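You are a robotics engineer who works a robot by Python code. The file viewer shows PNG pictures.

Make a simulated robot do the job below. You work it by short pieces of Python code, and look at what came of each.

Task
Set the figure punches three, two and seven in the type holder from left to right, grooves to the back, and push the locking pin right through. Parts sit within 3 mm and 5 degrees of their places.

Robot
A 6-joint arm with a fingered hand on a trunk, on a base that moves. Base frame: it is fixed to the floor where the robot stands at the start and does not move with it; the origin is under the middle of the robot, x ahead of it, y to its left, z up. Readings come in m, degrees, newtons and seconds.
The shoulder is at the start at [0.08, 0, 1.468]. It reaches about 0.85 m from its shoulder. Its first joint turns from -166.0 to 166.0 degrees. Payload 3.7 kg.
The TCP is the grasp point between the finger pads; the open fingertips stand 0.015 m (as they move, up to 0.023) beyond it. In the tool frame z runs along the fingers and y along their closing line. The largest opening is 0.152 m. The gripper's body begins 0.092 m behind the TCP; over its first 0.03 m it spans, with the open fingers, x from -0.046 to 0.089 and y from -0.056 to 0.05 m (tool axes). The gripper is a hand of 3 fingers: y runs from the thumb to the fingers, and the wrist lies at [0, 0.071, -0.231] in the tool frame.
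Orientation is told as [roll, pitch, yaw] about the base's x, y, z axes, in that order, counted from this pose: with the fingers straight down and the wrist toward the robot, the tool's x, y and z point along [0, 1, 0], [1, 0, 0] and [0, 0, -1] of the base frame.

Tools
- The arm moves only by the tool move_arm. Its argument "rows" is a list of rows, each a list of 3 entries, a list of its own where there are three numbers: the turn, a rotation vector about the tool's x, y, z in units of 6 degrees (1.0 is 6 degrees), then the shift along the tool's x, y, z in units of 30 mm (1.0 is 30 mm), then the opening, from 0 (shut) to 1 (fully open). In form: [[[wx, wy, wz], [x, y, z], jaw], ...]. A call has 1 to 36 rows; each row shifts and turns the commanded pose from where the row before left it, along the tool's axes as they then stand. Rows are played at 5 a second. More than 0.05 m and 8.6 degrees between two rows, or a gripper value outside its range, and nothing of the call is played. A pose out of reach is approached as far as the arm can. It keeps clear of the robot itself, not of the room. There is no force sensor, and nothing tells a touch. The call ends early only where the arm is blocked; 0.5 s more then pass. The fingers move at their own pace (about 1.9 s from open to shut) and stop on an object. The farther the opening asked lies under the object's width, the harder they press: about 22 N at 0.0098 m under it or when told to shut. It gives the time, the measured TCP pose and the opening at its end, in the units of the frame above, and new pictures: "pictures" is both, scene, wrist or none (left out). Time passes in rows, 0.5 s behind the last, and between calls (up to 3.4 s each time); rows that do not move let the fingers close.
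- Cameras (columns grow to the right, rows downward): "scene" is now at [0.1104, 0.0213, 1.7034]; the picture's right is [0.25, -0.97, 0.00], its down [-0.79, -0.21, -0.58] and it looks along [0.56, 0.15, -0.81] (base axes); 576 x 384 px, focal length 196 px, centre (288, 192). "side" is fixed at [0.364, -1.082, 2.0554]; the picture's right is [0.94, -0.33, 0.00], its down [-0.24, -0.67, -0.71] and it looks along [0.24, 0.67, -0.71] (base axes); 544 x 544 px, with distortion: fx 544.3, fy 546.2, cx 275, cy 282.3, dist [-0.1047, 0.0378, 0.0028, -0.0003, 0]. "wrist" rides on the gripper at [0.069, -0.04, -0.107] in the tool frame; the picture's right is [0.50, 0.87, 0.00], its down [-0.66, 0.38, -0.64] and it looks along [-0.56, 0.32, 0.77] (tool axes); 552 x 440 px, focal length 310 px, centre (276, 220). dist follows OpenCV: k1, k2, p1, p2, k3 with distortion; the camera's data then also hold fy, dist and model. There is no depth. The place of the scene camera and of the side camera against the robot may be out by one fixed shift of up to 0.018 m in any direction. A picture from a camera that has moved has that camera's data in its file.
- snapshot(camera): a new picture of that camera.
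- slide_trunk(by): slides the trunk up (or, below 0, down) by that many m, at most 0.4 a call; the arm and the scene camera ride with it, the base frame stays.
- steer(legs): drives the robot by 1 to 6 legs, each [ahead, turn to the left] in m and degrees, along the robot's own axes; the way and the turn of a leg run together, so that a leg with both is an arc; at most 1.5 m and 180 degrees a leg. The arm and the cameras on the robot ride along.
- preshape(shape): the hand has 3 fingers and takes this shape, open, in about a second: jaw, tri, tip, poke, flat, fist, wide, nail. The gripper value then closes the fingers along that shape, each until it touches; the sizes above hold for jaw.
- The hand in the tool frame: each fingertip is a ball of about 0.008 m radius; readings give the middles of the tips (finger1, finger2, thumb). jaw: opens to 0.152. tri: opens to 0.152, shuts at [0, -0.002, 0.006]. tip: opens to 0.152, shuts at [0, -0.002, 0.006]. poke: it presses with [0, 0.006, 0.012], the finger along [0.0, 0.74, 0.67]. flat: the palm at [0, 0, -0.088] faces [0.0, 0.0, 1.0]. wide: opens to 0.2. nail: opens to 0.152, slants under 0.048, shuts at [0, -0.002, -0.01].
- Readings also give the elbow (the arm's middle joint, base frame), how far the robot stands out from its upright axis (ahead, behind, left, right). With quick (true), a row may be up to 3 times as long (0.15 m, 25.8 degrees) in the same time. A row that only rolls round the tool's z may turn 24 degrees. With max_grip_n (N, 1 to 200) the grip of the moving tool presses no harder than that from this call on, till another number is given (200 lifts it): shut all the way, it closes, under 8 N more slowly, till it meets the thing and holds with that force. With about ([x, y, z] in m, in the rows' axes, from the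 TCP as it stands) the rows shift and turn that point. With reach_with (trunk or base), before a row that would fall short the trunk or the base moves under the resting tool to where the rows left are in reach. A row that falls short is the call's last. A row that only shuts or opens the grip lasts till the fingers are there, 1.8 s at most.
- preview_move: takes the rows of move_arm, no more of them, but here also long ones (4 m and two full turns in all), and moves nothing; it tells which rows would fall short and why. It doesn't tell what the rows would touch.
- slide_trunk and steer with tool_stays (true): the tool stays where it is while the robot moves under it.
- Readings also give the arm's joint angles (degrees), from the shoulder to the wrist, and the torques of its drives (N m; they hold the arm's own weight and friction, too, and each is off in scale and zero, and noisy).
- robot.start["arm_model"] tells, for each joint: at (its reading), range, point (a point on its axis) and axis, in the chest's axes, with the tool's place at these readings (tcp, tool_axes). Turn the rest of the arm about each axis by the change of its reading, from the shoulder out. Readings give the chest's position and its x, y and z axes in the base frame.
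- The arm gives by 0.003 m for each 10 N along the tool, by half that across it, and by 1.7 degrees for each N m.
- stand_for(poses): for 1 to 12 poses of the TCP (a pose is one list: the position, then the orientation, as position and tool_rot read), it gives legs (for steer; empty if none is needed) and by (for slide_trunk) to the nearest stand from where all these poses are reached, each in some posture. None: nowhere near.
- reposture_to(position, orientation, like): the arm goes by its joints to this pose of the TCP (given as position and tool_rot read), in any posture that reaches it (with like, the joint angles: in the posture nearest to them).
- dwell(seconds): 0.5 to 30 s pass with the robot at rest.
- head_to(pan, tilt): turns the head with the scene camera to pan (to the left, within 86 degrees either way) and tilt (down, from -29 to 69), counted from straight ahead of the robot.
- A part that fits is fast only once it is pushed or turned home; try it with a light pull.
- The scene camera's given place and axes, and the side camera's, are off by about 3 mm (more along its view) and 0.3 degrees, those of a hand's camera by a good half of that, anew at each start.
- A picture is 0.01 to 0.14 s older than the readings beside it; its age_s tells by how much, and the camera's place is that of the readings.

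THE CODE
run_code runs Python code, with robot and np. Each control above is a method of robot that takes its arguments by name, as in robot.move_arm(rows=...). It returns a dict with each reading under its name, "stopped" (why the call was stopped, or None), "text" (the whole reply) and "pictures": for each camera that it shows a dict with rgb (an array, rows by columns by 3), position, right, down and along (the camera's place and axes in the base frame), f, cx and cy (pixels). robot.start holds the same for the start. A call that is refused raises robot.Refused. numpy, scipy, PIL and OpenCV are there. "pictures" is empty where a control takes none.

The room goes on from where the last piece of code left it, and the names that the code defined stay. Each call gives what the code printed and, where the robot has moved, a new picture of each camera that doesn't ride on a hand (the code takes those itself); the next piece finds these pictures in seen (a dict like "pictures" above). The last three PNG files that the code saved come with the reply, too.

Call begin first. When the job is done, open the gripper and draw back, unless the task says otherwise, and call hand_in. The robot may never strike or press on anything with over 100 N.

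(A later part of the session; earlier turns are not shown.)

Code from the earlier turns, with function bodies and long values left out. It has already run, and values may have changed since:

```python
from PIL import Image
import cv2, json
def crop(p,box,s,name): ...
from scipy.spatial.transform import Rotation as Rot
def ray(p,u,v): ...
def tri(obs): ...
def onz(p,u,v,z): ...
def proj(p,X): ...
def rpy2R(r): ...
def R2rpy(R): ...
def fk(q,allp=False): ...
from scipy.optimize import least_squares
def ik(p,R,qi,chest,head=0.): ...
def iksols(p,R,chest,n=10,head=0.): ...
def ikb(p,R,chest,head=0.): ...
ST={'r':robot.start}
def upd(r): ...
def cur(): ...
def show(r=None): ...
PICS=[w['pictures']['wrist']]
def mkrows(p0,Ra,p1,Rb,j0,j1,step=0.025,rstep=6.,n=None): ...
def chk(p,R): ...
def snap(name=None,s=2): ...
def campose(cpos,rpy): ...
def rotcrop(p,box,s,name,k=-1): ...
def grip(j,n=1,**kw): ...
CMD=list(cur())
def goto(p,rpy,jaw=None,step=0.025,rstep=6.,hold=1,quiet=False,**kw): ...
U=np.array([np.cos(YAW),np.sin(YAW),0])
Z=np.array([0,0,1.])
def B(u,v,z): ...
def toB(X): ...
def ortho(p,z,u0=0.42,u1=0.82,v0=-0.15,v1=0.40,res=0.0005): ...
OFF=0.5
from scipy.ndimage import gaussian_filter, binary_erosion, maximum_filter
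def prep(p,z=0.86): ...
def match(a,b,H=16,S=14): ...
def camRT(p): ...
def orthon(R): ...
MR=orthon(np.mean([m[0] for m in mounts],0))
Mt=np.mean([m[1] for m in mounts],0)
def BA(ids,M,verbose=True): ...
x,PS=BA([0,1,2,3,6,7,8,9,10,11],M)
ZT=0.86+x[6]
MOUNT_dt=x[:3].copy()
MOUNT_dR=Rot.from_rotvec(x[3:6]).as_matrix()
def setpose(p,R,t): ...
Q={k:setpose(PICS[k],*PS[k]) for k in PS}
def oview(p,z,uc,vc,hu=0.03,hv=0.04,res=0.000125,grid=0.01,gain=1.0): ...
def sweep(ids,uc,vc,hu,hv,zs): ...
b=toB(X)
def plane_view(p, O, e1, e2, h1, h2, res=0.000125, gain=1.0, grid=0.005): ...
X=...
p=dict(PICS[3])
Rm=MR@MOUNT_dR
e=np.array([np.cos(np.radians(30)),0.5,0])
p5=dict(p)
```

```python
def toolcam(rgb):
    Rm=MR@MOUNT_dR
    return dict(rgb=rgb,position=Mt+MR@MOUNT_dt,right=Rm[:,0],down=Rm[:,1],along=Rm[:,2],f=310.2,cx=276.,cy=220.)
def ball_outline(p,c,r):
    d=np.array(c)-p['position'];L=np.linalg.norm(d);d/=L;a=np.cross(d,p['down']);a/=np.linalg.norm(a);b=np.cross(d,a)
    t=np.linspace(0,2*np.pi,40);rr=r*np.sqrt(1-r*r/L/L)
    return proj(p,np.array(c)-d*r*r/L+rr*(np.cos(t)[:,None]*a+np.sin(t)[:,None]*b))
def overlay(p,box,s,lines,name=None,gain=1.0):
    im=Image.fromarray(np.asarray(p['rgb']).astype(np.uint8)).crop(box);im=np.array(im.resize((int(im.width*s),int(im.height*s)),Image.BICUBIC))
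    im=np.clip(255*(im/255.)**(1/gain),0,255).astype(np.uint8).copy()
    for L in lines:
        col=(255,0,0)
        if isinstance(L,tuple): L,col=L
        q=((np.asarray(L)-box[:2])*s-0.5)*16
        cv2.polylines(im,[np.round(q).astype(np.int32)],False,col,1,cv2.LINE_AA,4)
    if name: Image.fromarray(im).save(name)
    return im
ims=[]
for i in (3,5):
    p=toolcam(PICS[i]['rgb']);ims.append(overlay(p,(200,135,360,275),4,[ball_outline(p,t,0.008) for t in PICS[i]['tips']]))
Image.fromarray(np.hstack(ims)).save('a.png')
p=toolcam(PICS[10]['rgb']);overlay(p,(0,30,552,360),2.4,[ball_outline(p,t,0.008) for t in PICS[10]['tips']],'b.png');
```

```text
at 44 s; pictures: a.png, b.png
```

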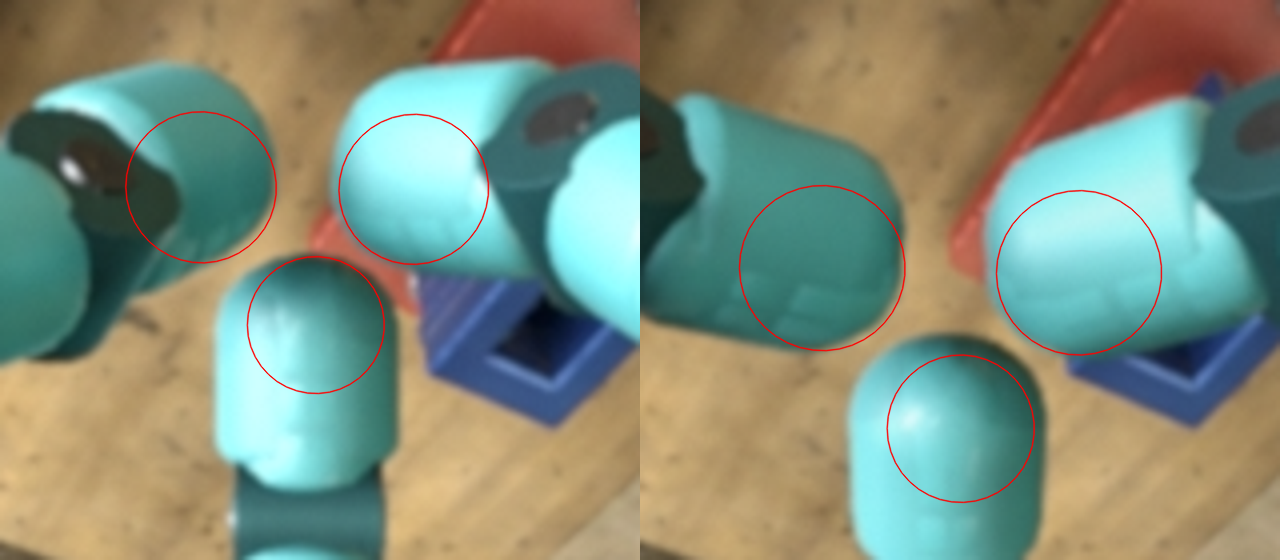

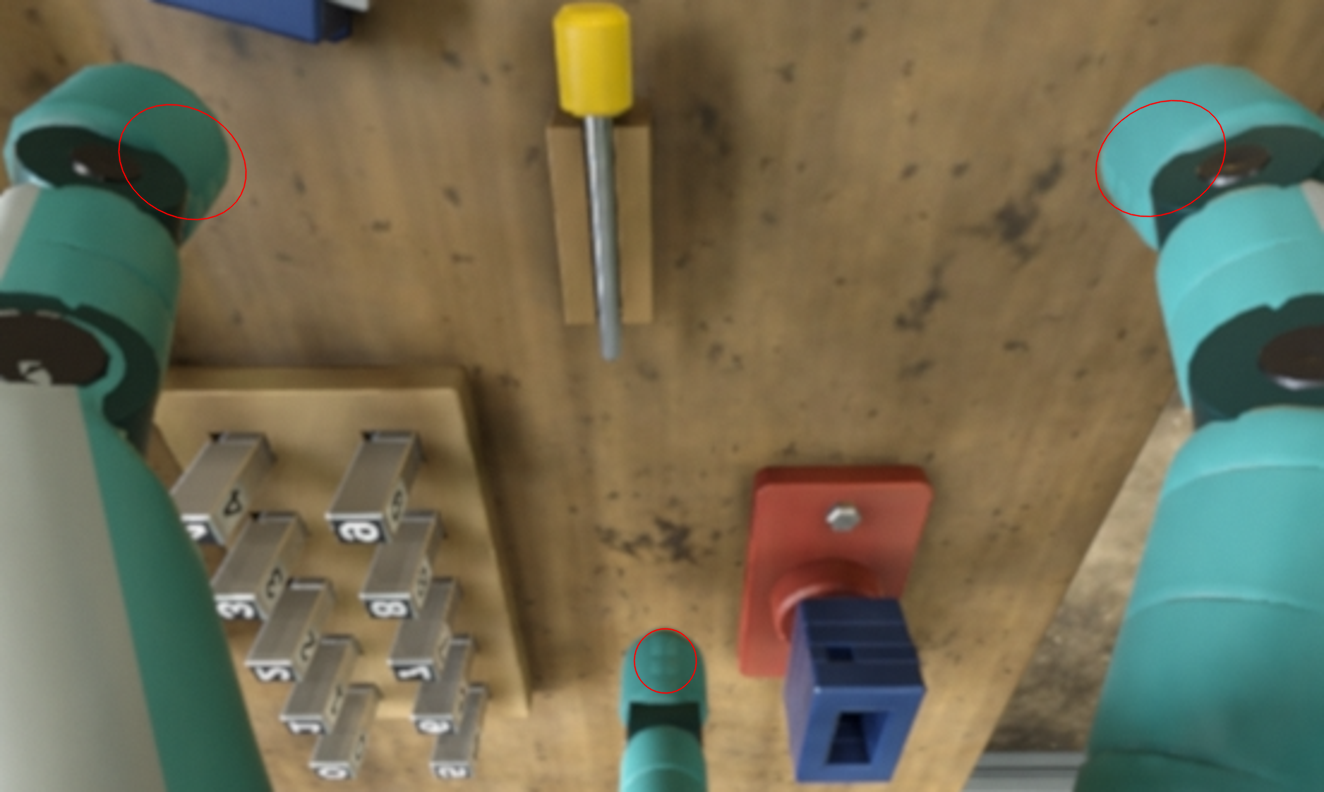

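```python
MtT=np.array([0.0693,-0.04,-0.107])+MR@np.array([-0.0003,0,0]);MRT=MR@MOUNT_dR
REF={k:prep(Q[k],ZT) for k in Q}
def locate(p,verbose=True,add=None):
    R,t=camRT(p);R=orthon(R);t=t+R@MOUNT_dt+BIAS;R=R@MOUNT_dR
    Rp,tp=R,t
    for it in range(2):
        q=setpose(p,R,t);a=prep(q,ZT);uv=[];XX=[]
        for k,b in REF.items():
            m=match(a,b,S=14 if it==0 else 5)
            for mm in m:
                uv.append(mm[:2]);XX.append(onz(Q[k],mm[2],mm[3],ZT))
        uv=np.array(uv);XX=np.array(XX)
        if len(uv)<8: print('few matches',len(uv));break
        def f(y):
            q=setpose(p,Rot.from_rotvec(y[3:]).as_matrix()@Rp,tp+y[:3]);e=(proj(q,XX)-uv).ravel()/0.25
            return np.r_[np.sign(e)*np.sqrt(2*np.log1p(e*e/2))*0.45,y[:3]/0.0008,y[3:]/np.radians(0.12)]
        s=least_squares(f,np.zeros(6),x_scale=1e-3);y=s.x
        R=Rot.from_rotvec(y[3:]).as_matrix()@Rp;t=tp+y[:3]
    q=setpose(p,R,t);TR=R@MRT.T;Tp=t-TR@MtT;q['T']=(Tp,TR);q['cmd']=(CMD[0].copy(),CMD[1].copy())
    if verbose:
        print('loc n',len(uv),'med px',np.round(np.median(np.abs(proj(q,XX)-uv)),2) if len(uv)>=8 else None,'TCP uvz',np.round(toB(Tp)*1e3,2),'rpy',np.round(R2rpy(TR),2),'map-cmd',np.round(toB(Tp-CMD[0])*1e3,2),'map-read',np.round(toB(Tp-cur()[0])*1e3,2))
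    if add is not None: Q[add]=q;REF[add]=prep(q,ZT)
    return q
BIAS=np.zeros(3)
LQ={}
def look(name=None,s=2):
    p=snap(name,s);q=locate(p);LQ[len(PICS)-1]=q;return q
YB=13.4
def r2j(r): return (2*(r-0.008))/0.152
goto(B(0.66,0.10,0.99),(0,0,180+YB))
r=grip(r2j(0.021),2)
goto(B(0.757,0.106,0.95),(0,0,180+YB),hold=2)
q=look('a.png');print(ST['r']['fingertips'])
```

```text
t 45.4 p [0.6201, 0.2435, 0.9912] open 0.1512 q [-64.8, 20.7, 0.0, 90.3, -22.6, -77.7, -146.5] err mm [-0.9 -1.3  1.2] deg [-0.19 -0.05  0.1 ] 
open 0.0246 tips [[0.0155, 0.009, 0.005], [-0.0165, 0.009, 0.0049], [0.0004, -0.0209, 0.0058]] p [0.6203, 0.2438, 0.991] [0.2, 0.0, -166.4] None
t 50.1 p [0.7128, 0.2705, 0.9527] open 0.0261 q [-58.6, 36.6, 0.0, 54.1, -22.2, -56.6, -144.3] err mm [-1.4 -1.8  2.7] deg [-0.19 -0.05  0.2 ] 
pic 12
loc n 186 med px 0.07 TCP uvz [755.63 104.3  952.63] rpy [   0.2    -0.05 -166.44] map-cmd [-1.37 -1.7   2.63] map-read [ 0.43 -0.24 -0.07]
[[0.0185, 0.0098, 0.0062], [-0.0182, 0.0092, 0.0059], [0.0004, -0.0209, 0.0058]]
at 50 s; pictures: scene, side, a.png
```

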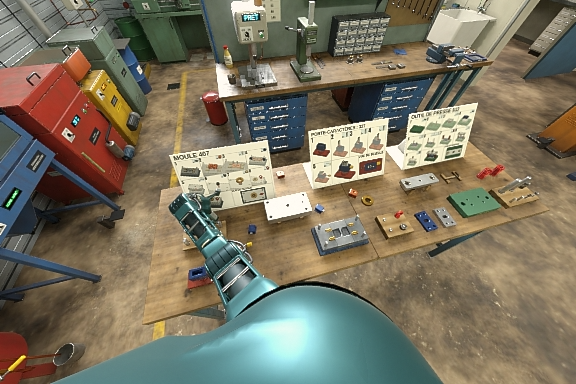

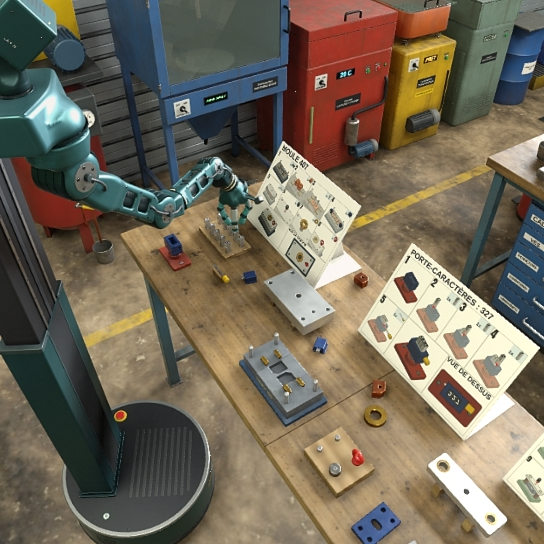

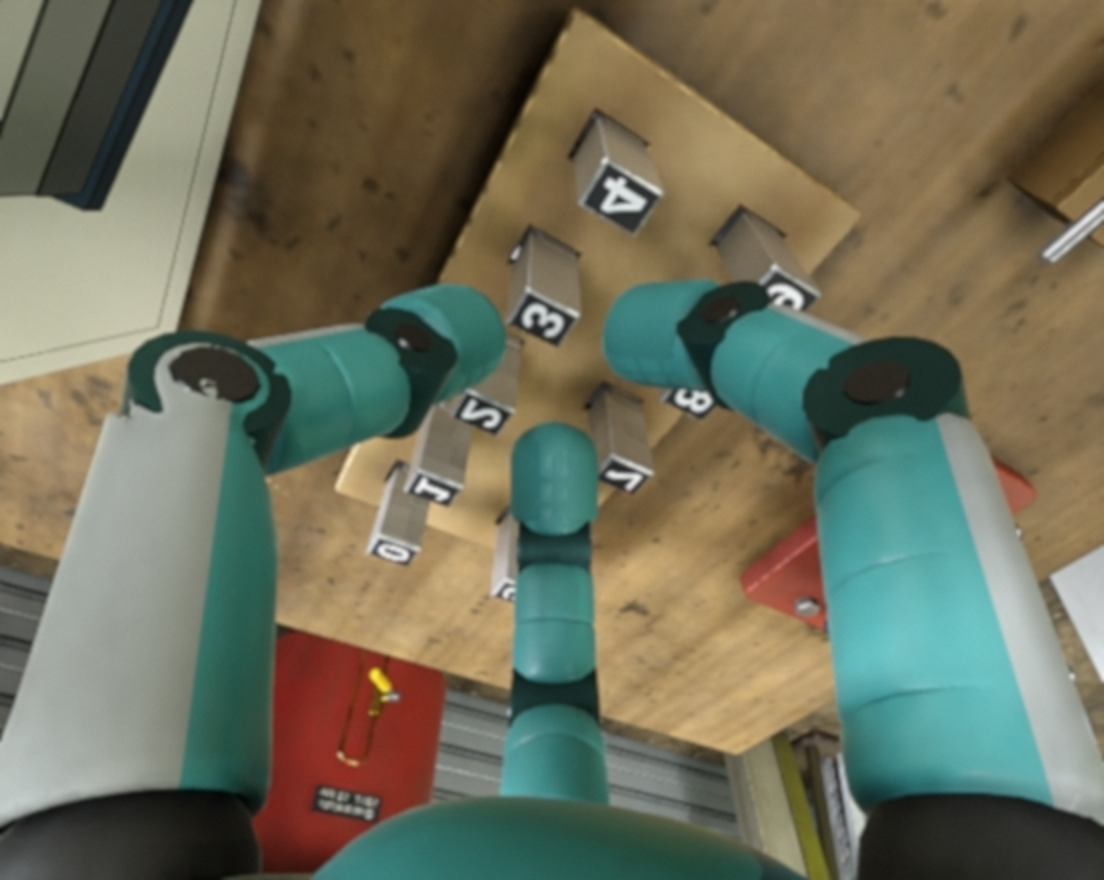

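```python
OFS={'p':q['T'][0]-CMD[0],'R':q['T'][1]@CMD[1].T}
def look(name=None,s=2,learn=True):
    p=snap(name,s);q=locate(p);LQ[len(PICS)-1]=q
    if learn: OFS['p']=q['T'][0]-CMD[0];OFS['R']=q['T'][1]@CMD[1].T
    return q
def mv(u,v,z,yaw=None,R=None,**kw):
    if R is None: R=rpy2R((0,0,180+YB if yaw is None else yaw))
    return goto(B(u/1e3,v/1e3,z/1e3)-OFS['p'],OFS['R'].T@R,**kw)
mv(757.0,106.0,934,jaw=r2j(0.0198),step=0.008,hold=2)
q=look()
mv(757.0,106.0,917.5,step=0.004,hold=2)
q=look('a.png');print(ST['r']['fingertips'])
def tipsov(q,name,box=(196,110,356,270),s=5,extra=[]):
    Tp,TR=q['T'];overlay(q,box,s,[ball_outline(q,Tp+TR@np.array(t),0.008) for t in q['tips']]+extra,name)
tipsov(q,'b.png')
```

```text
t 51.2 p [0.7157, 0.2734, 0.9336] open 0.0227 q [-58.8, 38.3, 0.0, 46.7, -24.2, -51.7, -140.8] err mm [ 0.5 -0.9  2.2] deg [-0.35  0.18 -0.04] 
pic 13
loc n 179 med px 0.06 TCP uvz [758.55 106.99 933.97] rpy [   0.28   -0.14 -166.84] map-cmd [ 0.18 -0.71  2.61] map-read [-0.12  0.27  0.37]
t 52.8 p [0.7141, 0.2724, 0.917] open 0.0227 q [-58.6, 38.8, 0.0, 41.7, -25.1, -47.1, -139.1] err mm [ 0.2 -0.6  2.1] deg [-0.31  0.12  0.11] 
pic 14
loc n 152 med px 0.06 TCP uvz [756.46 105.99 916.47] rpy [  -0.18   -0.01 -166.4 ] map-cmd [-0.36 -0.72  1.58] map-read [-0.43 -0.11 -0.53]
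[[0.017, 0.0108, 0.0057], [-0.0164, 0.0097, 0.0064], [-0.0001, -0.0199, 0.0056]]
at 53 s; pictures: scene, side, a.png, b.png
```

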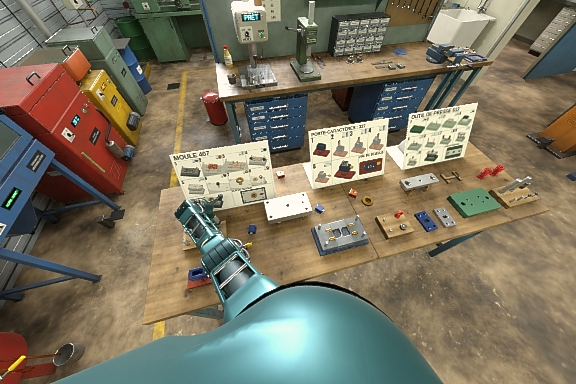

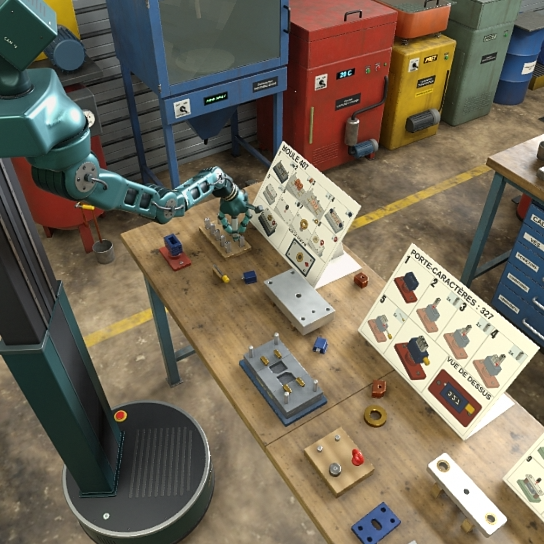

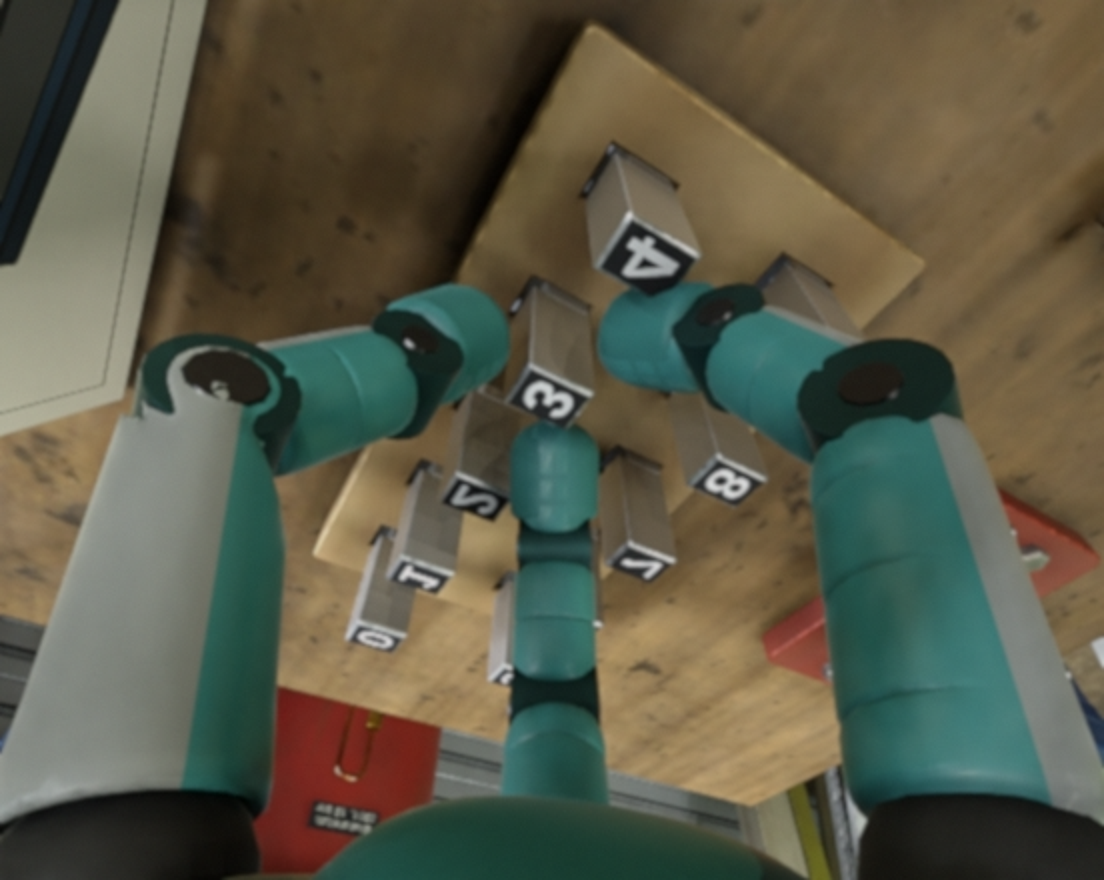

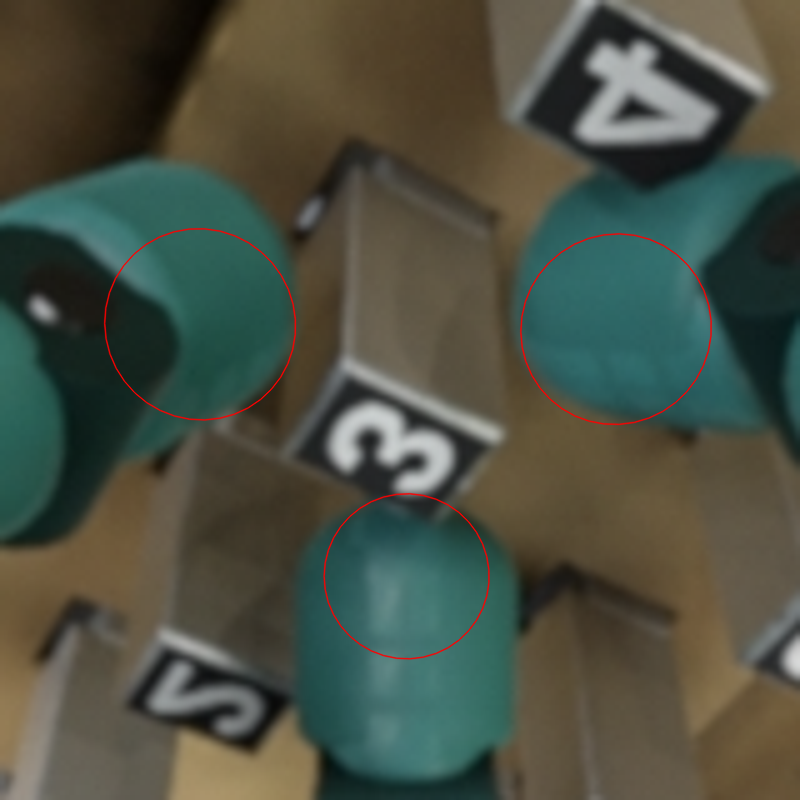

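```python
r=grip(0.0,2,max_grip_n=10)
r=grip(0.0,3)
q=look(learn=False);tipsov(q,'a.png')
goto(CMD[0]+[0,0,0.006],CMD[1],step=0.002,hold=2)
q=look(learn=False);tipsov(q,'b.png');print(ST['r']['fingertips'])
```

```text
open 0.0121 tips [[0.0119, 0.007, 0.0057], [-0.011, 0.0071, 0.0061], [-0.0005, -0.013, 0.0057]] p [0.7142, 0.2725, 0.9166] [-0.3, 0.0, -166.5] None
open 0.0122 tips [[0.0119, 0.007, 0.0057], [-0.011, 0.0071, 0.0061], [-0.0005, -0.013, 0.0057]] p [0.7143, 0.2725, 0.9167] [-0.3, 0.0, -166.5] None
pic 15
loc n 138 med px 0.06 TCP uvz [756.74 106.04 916.28] rpy [  -0.25    0.02 -166.45] map-cmd [-0.08 -0.67  1.39] map-read [-0.36 -0.11 -0.42]
t 56.4 p [0.7127, 0.2718, 0.9216] open 0.0131 q [-58.6, 38.2, 0.0, 44.3, -24.4, -48.9, -140.1] err mm [-1.2 -1.2  0.7] deg [-0.31  0.12  0.01] 
pic 16
loc n 139 med px 0.05 TCP uvz [756.95 106.28 922.63] rpy [  -0.18   -0.01 -166.41] map-cmd [ 0.13 -0.43  1.74] map-read [1.55 0.45 1.03]
[[0.0119, 0.007, 0.0057], [-0.011, 0.0071, 0.0061], [-0.0005, -0.013, 0.0057]]
at 56 s; pictures: scene, side, a.png, b.png
```

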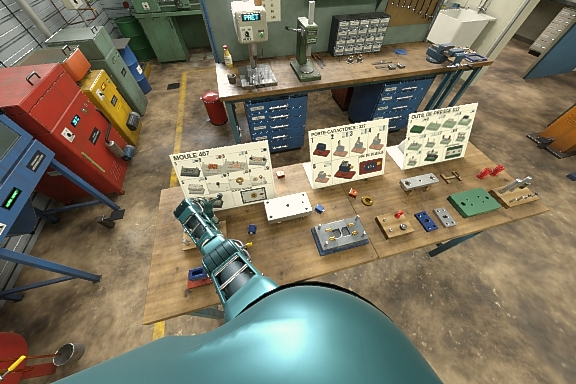

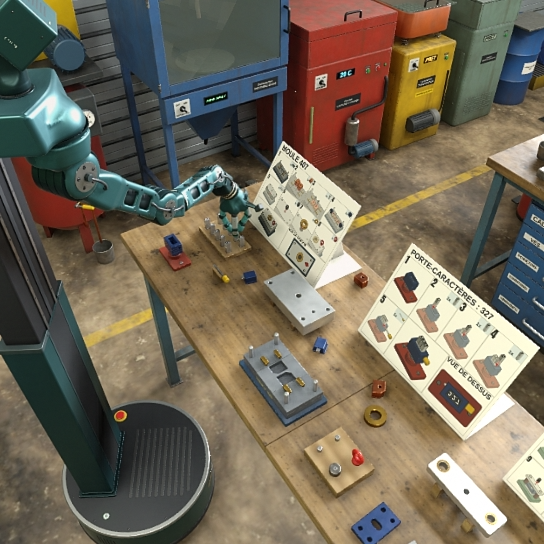

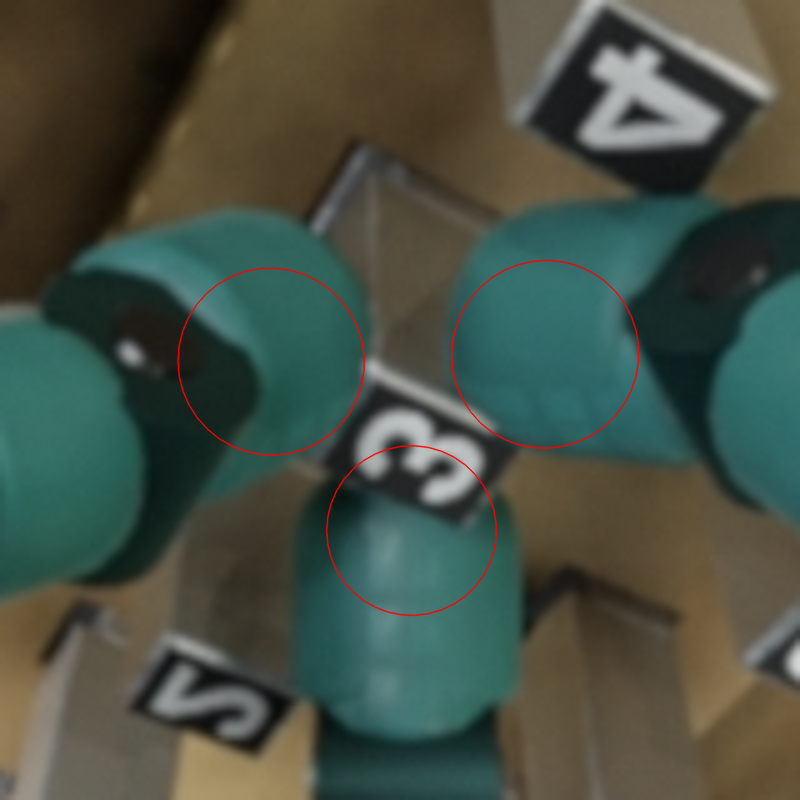

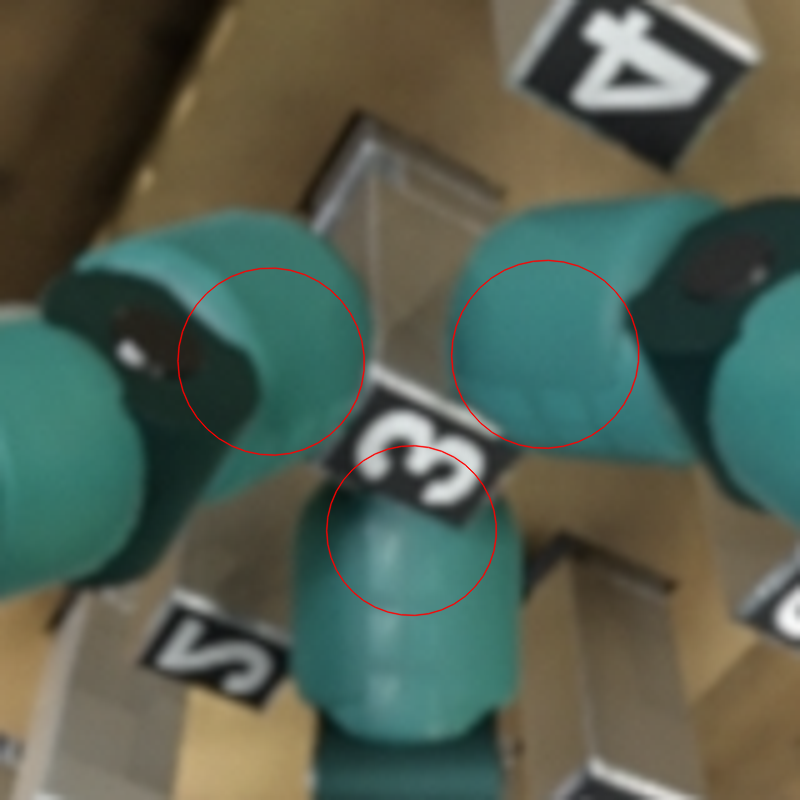

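```python
goto(CMD[0]+[0,0,0.014],CMD[1],step=0.003,hold=0)
goto(CMD[0]+[0,0,0.065],CMD[1],step=0.010,hold=2)
q=look('a.png');crop(q,(236,110,326,230),8,'b.png');print(ST['r']['fingertips'])
```

```text
t 57.9 p [0.7142, 0.2721, 0.9377] open 0.0118 q [-58.6, 37.2, 0.0, 49.6, -23.0, -52.7, -142.2] err mm [ 0.3 -0.9  2.8] deg [-0.22  0.14  0.01] 
t 60.2 p [0.7116, 0.272, 1.0009] open 0.0125 q [-58.6, 36.2, 0.0, 65.5, -19.8, -66.6, -148.5] err mm [-2.3 -1.   1. ] deg [-0.31  0.12  0.01] 
pic 17
loc n 171 med px 0.1 TCP uvz [ 755.67  106.35 1000.95] rpy [  -0.2     0.05 -166.43] map-cmd [-1.15 -0.36  1.06] map-read [1.31 0.08 0.05]
[[0.012, 0.0071, 0.005], [-0.011, 0.0071, 0.0061], [-0.0005, -0.013, 0.0057]]
at 60 s; pictures: scene, side, a.png, b.png
```

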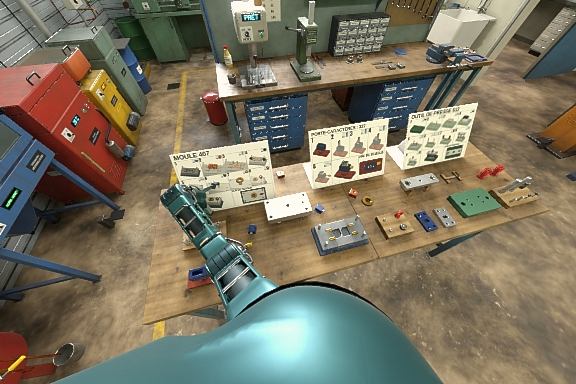

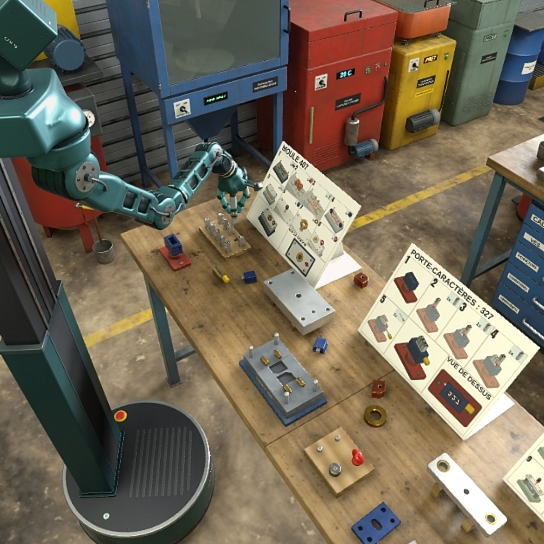

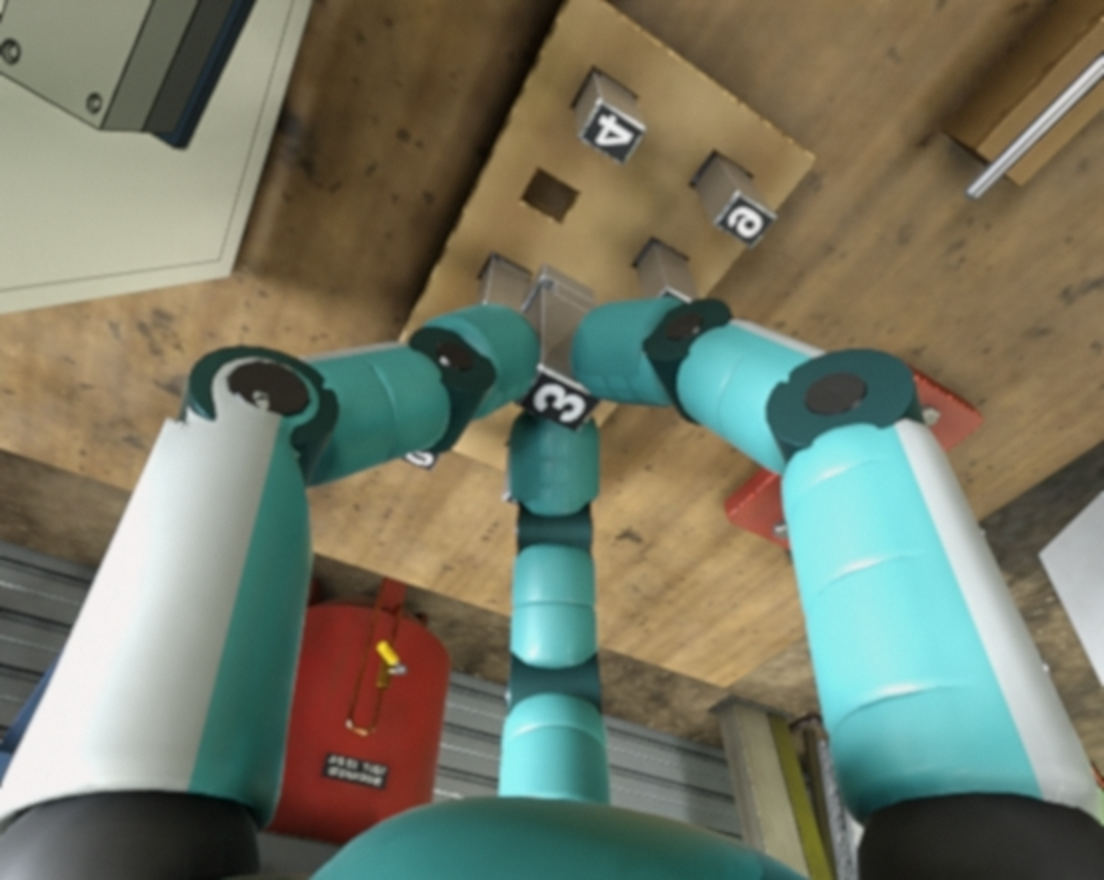

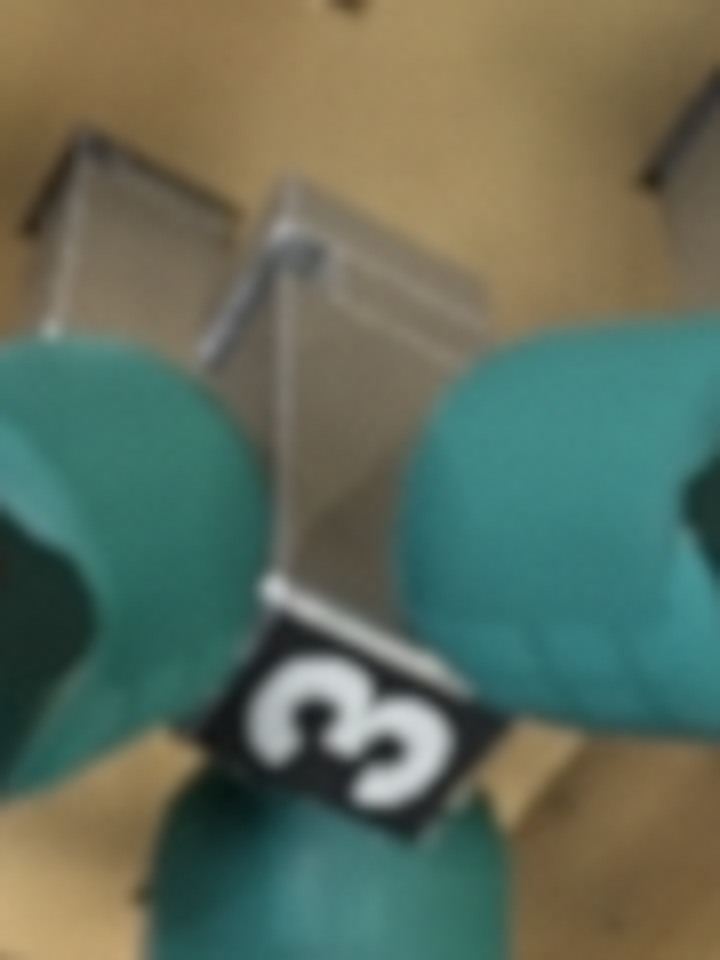

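```python
ims=[]
for q,vc in [(LQ[13],0.106),(LQ[14],0.106),(LQ[14],0.0705),(Q[10],0.0705)]:
    ims.append(plane_view(q,B(0.7576,vc-0.006,0.896),U,Z,0.014,0.030,res=0.0001,gain=1.4))
Image.fromarray(np.hstack(ims)).save('a.png')
Image.fromarray(np.hstack([oview(LQ[i],0.916,0.7576,0.106,0.014,0.014,res=0.00007,grid=0.005) for i in (13,14,15)])).save('b.png')
Image.fromarray(oview(LQ[17],0.878,0.7576,0.106,0.02,0.02,res=0.00007,grid=0.005,gain=1.5)).save('c.png')
```

```text
at 60 s; pictures: a.png, b.png, c.png
```

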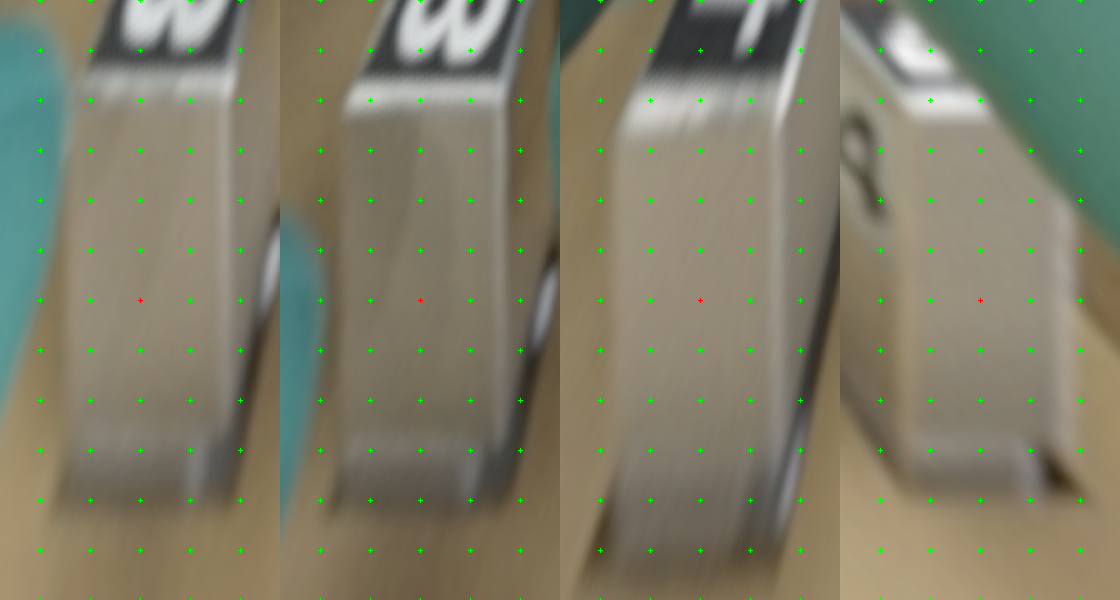

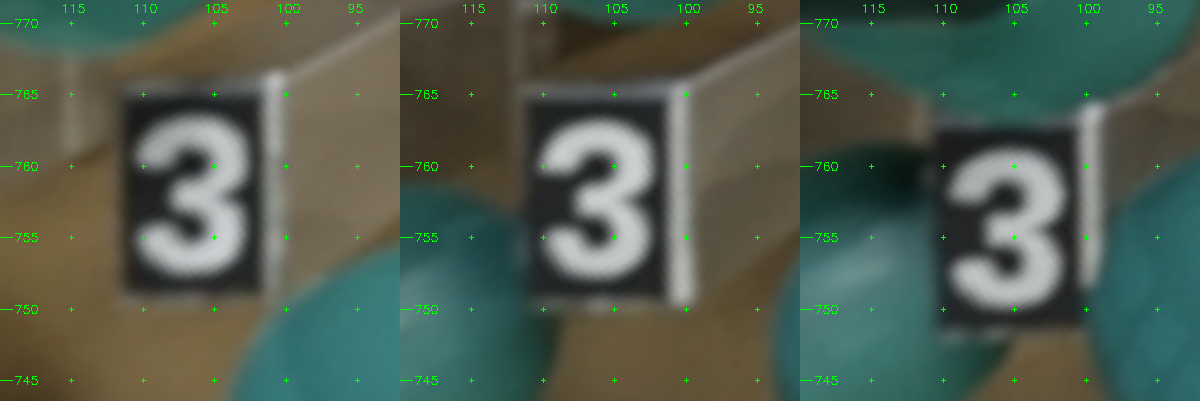

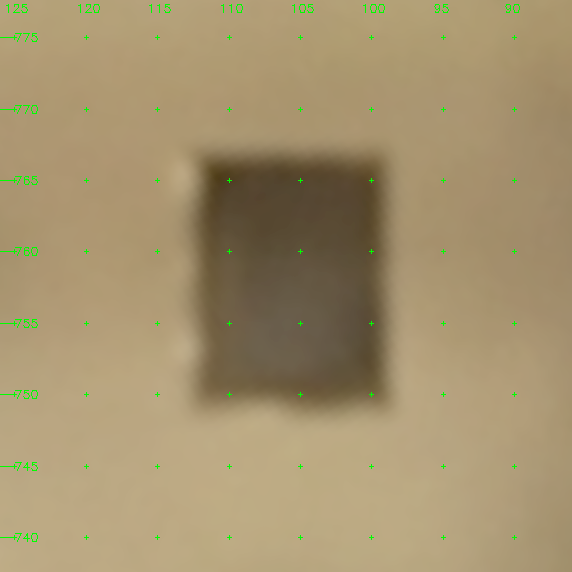

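```python
# punch frame: a=back, b=left, c=up, origin top centre.  In tool axes (yaw 193): back=-y, left=-x, up=-z
PT0=np.array([[0,-1,0],[-1,0,0],[0,0,-1.]]).T
def pmodel(L,g0=0.0335,g1=0.0405):
    a,b=0.008,0.006
    rect=lambda z:np.array([[a,b,z],[a,-b,z],[-a,-b,z],[-a,b,z],[a,b,z]])
    return [rect(0),rect(-L)[:3],rect(-g0)[:3],rect(-g1)[:3]]+[np.array([[x,y,0],[x,y,-L]]) for x,y in [(a,b),(a,-b),(-a,-b)]]
def fitpunch(rgb,pts,lines,L=None,z0=0.0003,verbose=True):
    cam=toolcam(rgb);cam['position']=MtT
    def pose(y): return Rot.from_rotvec(y[3:6]).as_matrix()@PT0,y[:3]
    def mp(m,y):
        m=np.array(m,float)/1e3
        if m[2]<-0.09: m[2]=-(y[6] if L is None else L)
        R,t=pose(y);return proj(cam,R@m+t)[0]
    def f(y):
        r=[]
        for m,uv,s in pts: r+=list((mp(m,y)-uv)/s)
        for m1,m2,uv,s in lines:
            a,b=mp(m1,y),mp(m2,y);d=(b-a)/np.linalg.norm(b-a);r.append((d[0]*(uv[1]-a[1])-d[1]*(uv[0]-a[0]))/s)
        r+=[(y[2]-z0)/0.0004,(y[6]-0.05)/0.01]+list(y[3:6]/0.1)
        return np.array(r)
    s=least_squares(f,np.r_[np.zeros(6),0.05],x_scale=1e-3);y=s.x;R,t=pose(y);LL=y[6] if L is None else L
    if verbose: print('top',np.round(t*1e3,2),'rot deg',np.round(np.degrees(y[3:6]),2),'L',round(LL*1e3,1),'bottom',np.round((t+R@[0,0,-LL])*1e3,2),'res',np.round(s.fun,1))
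    return R,t,LL,cam
c=lambda x,y:np.array([236+x/8,110+y/8])
pts=[((0,0,0),c(349,731),.4),((7.7,-5.7,-0.3),c(272,585),.5),((7.7,-5.7,-99),c(290,176),.5),((-7.7,-5.7,-99),c(487,290),.7)]
lines=[((7.7,-5.7,0),(7.7,-5.7,-40),c(286,320),.3),((7.7,-5.7,0),(7.7,-5.7,-40),c(283,540),.3),((8,-6,-33.5),(-8,-6,-33.5),c(340,300),.4),((8,-6,-33.5),(-8,-6,-33.5),c(455,362),.4),
 ((8,-5.7,-.3),(-8,-5.7,-.3),c(330,622),.3),((8,-5.7,-.3),(-8,-5.7,-.3),c(440,673),.3),((-8,-5.6,0),(-8,-5.6,-40),c(488,320),.5)]
R_,t_,L_,cam=fitpunch(PICS[17]['rgb'],pts,lines)
overlay(cam,(236,110,326,230),8,[proj(cam,m@R_.T+t_) for m in pmodel(L_)],'a.png');
```

```text
top [0.47 0.91 0.29] rot deg [0.93 1.88 1.56] L 46.6 bottom [ 2.    0.17 46.82] res [-0.7 -0.   1.6  1.9 -0.   0.2 -0.3 -0.3  0.   1.3  0.1 -0.3  1.4 -0.1 -0.7 -0.  -0.3  0.2  0.3  0.3]
at 60 s; pictures: a.png
```

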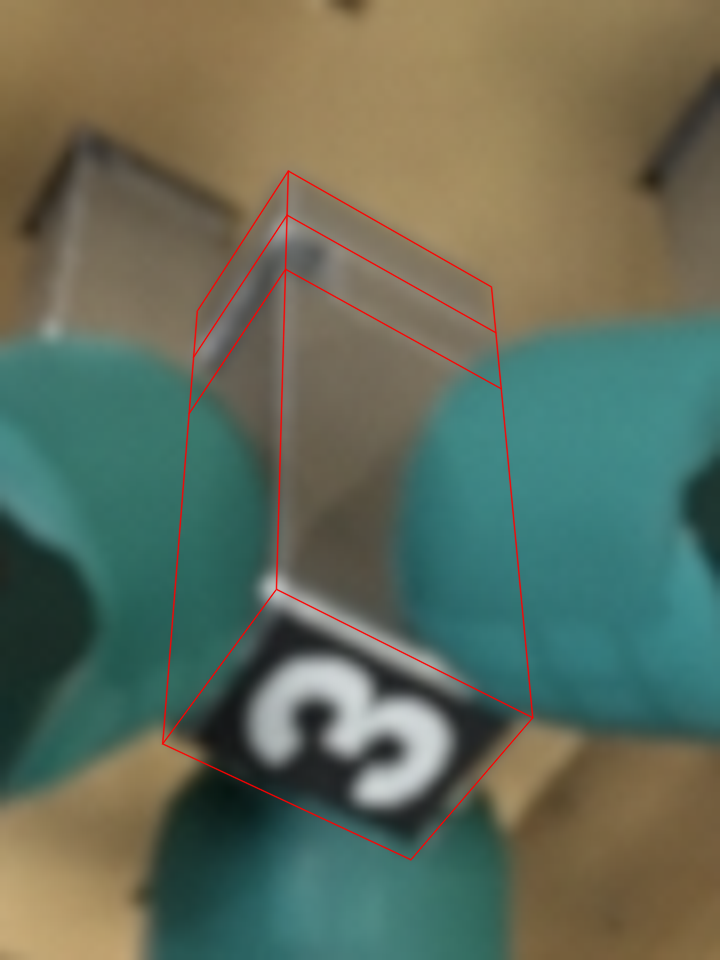

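```python
YH=13.55
def RH(): return Rot.from_euler('z',YH,degrees=True).as_matrix()
HELD={'R':Rot.from_rotvec(np.radians([0.7,1.4,1.3])).as_matrix()@PT0,'b':np.array([1.7,0.35,47.5])/1e3,'L':0.0472}
def place(u,v,zb,**kw):
    R=RH()@HELD['R'].T;p=B(u/1e3,v/1e3,zb/1e3)-R@HELD['b'];b=toB(p)*1e3
    return mv(*b,R=R,**kw)
def heldpos(q):
    Tp,TR=q['T'];b=toB(Tp+TR@HELD['b'])*1e3;rr=np.degrees(Rot.from_matrix(RH().T@TR@HELD['R']).as_rotvec())
    print('  bottom uvz',np.round(b,2),'tilt(u,v,z)',np.round(rr,2));return b
def slotlines(q):
    C=B(0.5531,0.1504,0.937);Rr=RH()
    rect=lambda a,b,z:np.array([[a,b,z],[a,-b,z],[-a,-b,z],[-a,b,z],[a,b,z]])@Rr.T+C
    return [(proj(q,rect(0.0098,0.0198,0)),(0,255,0)),(proj(q,rect(0.0083,0.0183,-0.0015)),(255,255,0))]
def heldlines(q):
    Tp,TR=q['T'];R=TR@HELD['R'];t=Tp+TR@HELD['b']+R@[0,0,HELD['L']]
    return [proj(q,m@R.T+t) for m in pmodel(HELD['L'])]
def two(q,name,box=(226,85,336,230),s=6,gain=1.3):
    Image.fromarray(np.hstack([overlay(q,box,s,[],gain=gain),overlay(q,box,s,slotlines(q)+heldlines(q),gain=gain)])).save(name)
place(553.1,158,954,step=0.015,hold=2)
q=look();heldpos(q)
place(553.1,158,943,step=0.004,hold=2)
q=look('a.png');heldpos(q);two(q,'b.png')
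```

```text
t 63.9 p [0.5065, 0.2803, 1.0027] open 0.0126 q [-80.6, 15.0, 0.0, 101.6, -28.4, -88.0, -135.5] err mm [0.8 1.4 2.2] deg [ 0.12 -0.01 -0.38] 
pic 18
loc n 309 med px 0.07 TCP uvz [ 556.31  160.02 1002.12] rpy [  -1.62   -0.39 -165.46] map-cmd [1.16 1.1  1.66] map-read [ 0.02 -0.13 -0.58]
  bottom uvz [555.65 159.65 954.59] tilt(u,v,z) [ 0.22 -0.29 -0.32]
t 65.4 p [0.5039, 0.2768, 0.9892] open 0.0126 q [-80.8, 14.0, 0.0, 100.1, -28.5, -86.2, -134.9] err mm [ 0.2 -0.1  0.3] deg [-0.2  -0.29 -0.1 ] 
pic 19
loc n 289 med px 0.08 TCP uvz [553.26 157.76 989.24] rpy [  -1.14   -0.59 -165.02] map-cmd [0.43 0.3  0.37] map-read [0.28 0.45 0.04]
  bottom uvz [552.45 156.98 941.72] tilt(u,v,z) [-0.27 -0.1   0.13]
at 65 s; pictures: scene, side, a.png, b.png
```

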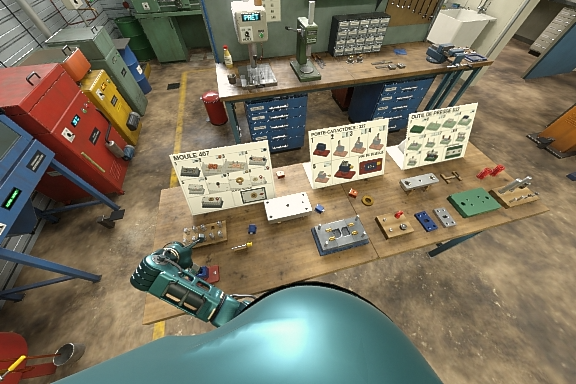

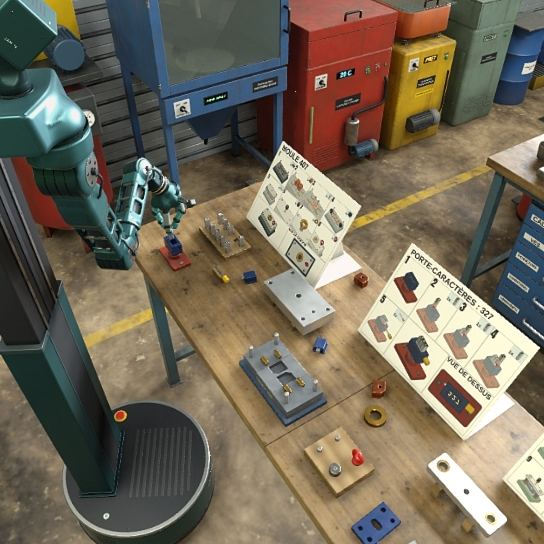

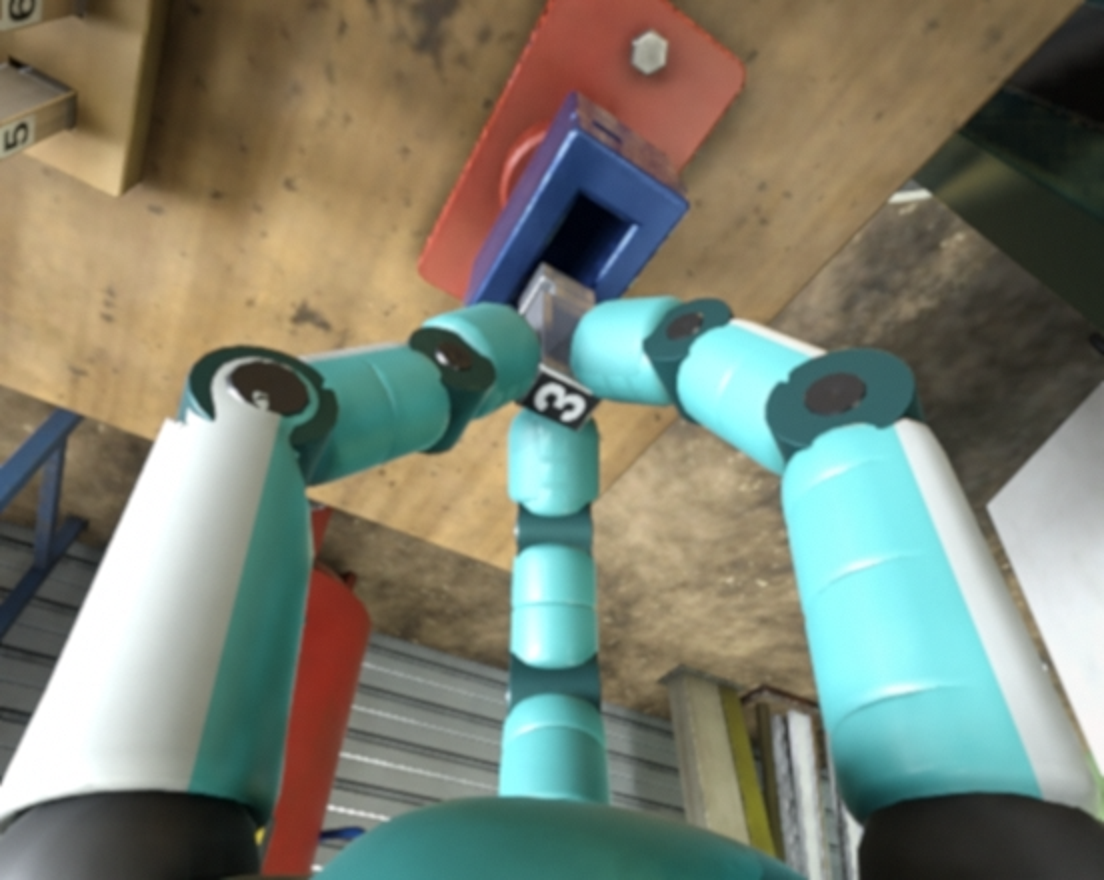

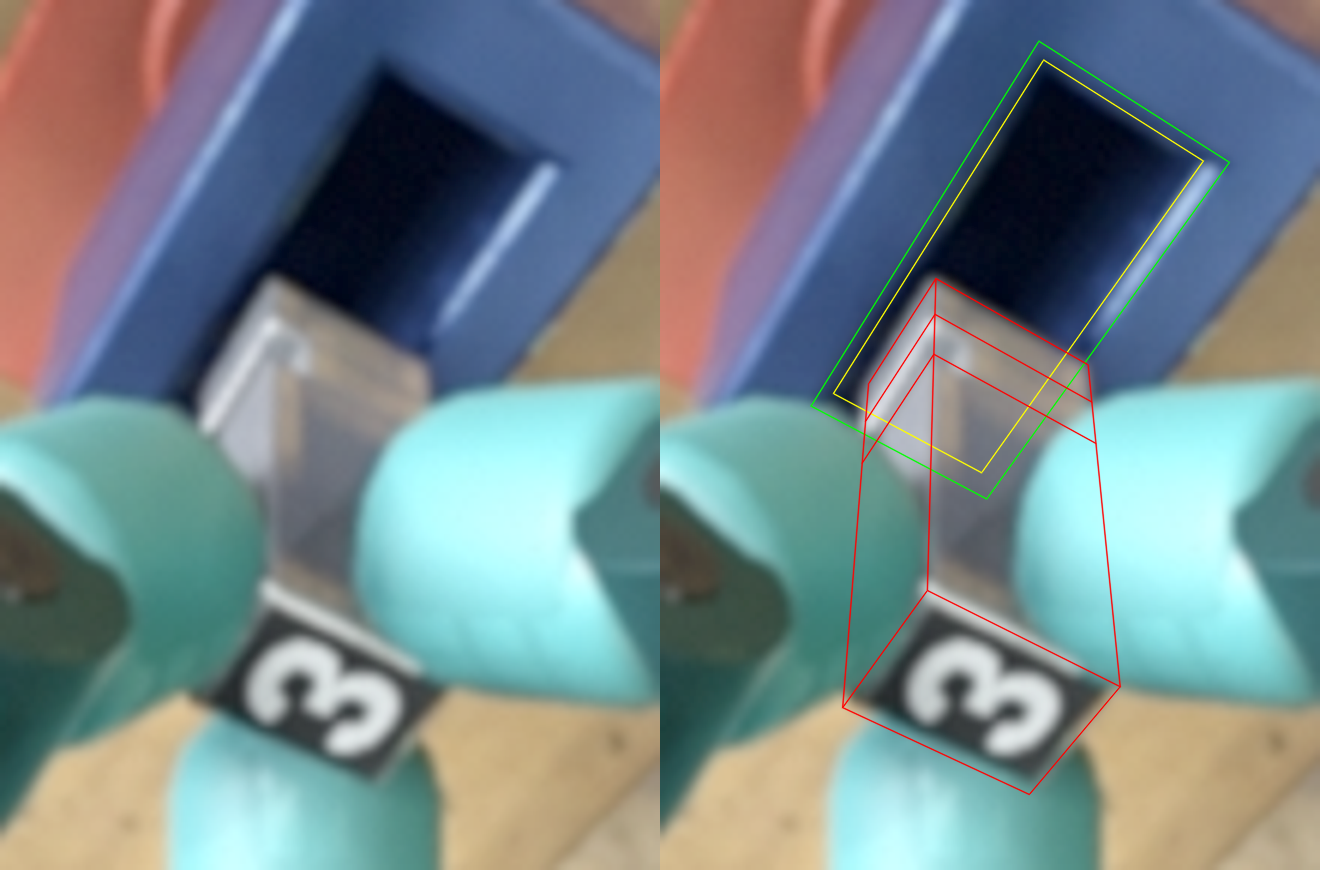

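```python
place(553.3,158,936.5,step=0.002,hold=2)
q=look();heldpos(q);two(q,'a.png')
place(553.2,158.5,931,step=0.002,hold=2)
q=look();heldpos(q);two(q,'b.png')
```

```text
t 66.9 p [0.5053, 0.2769, 0.9857] open 0.0128 q [-80.3, 13.9, 0.0, 99.5, -27.7, -85.2, -134.5] err mm [ 0.8 -1.   2.1] deg [ 0.04  0.09 -0.08] 
pic 20
loc n 307 med px 0.07 TCP uvz [554.21 158.21 984.93] rpy [  -1.75   -0.95 -165.  ] map-cmd [ 0.44 -0.06  1.28] map-read [-0.15  1.11 -0.77]
  bottom uvz [553.09 157.92 937.41] tilt(u,v,z) [0.34 0.27 0.13]
t 68.6 p [0.5049, 0.2772, 0.9798] open 0.0124 q [-80.7, 13.5, 0.0, 98.5, -28.4, -83.9, -133.7] err mm [ 0.7 -1.5  2.6] deg [ 0.36 -0.17  0.15] 
pic 21
loc n 322 med px 0.08 TCP uvz [554.3  158.75 978.96] rpy [  -1.56   -0.46 -164.98] map-cmd [ 0.65 -0.37  1.72] map-read [ 0.26  1.26 -0.84]
  bottom uvz [553.59 158.31 931.43] tilt(u,v,z) [ 0.15 -0.22  0.16]
at 69 s; pictures: scene, side, a.png, b.png
```

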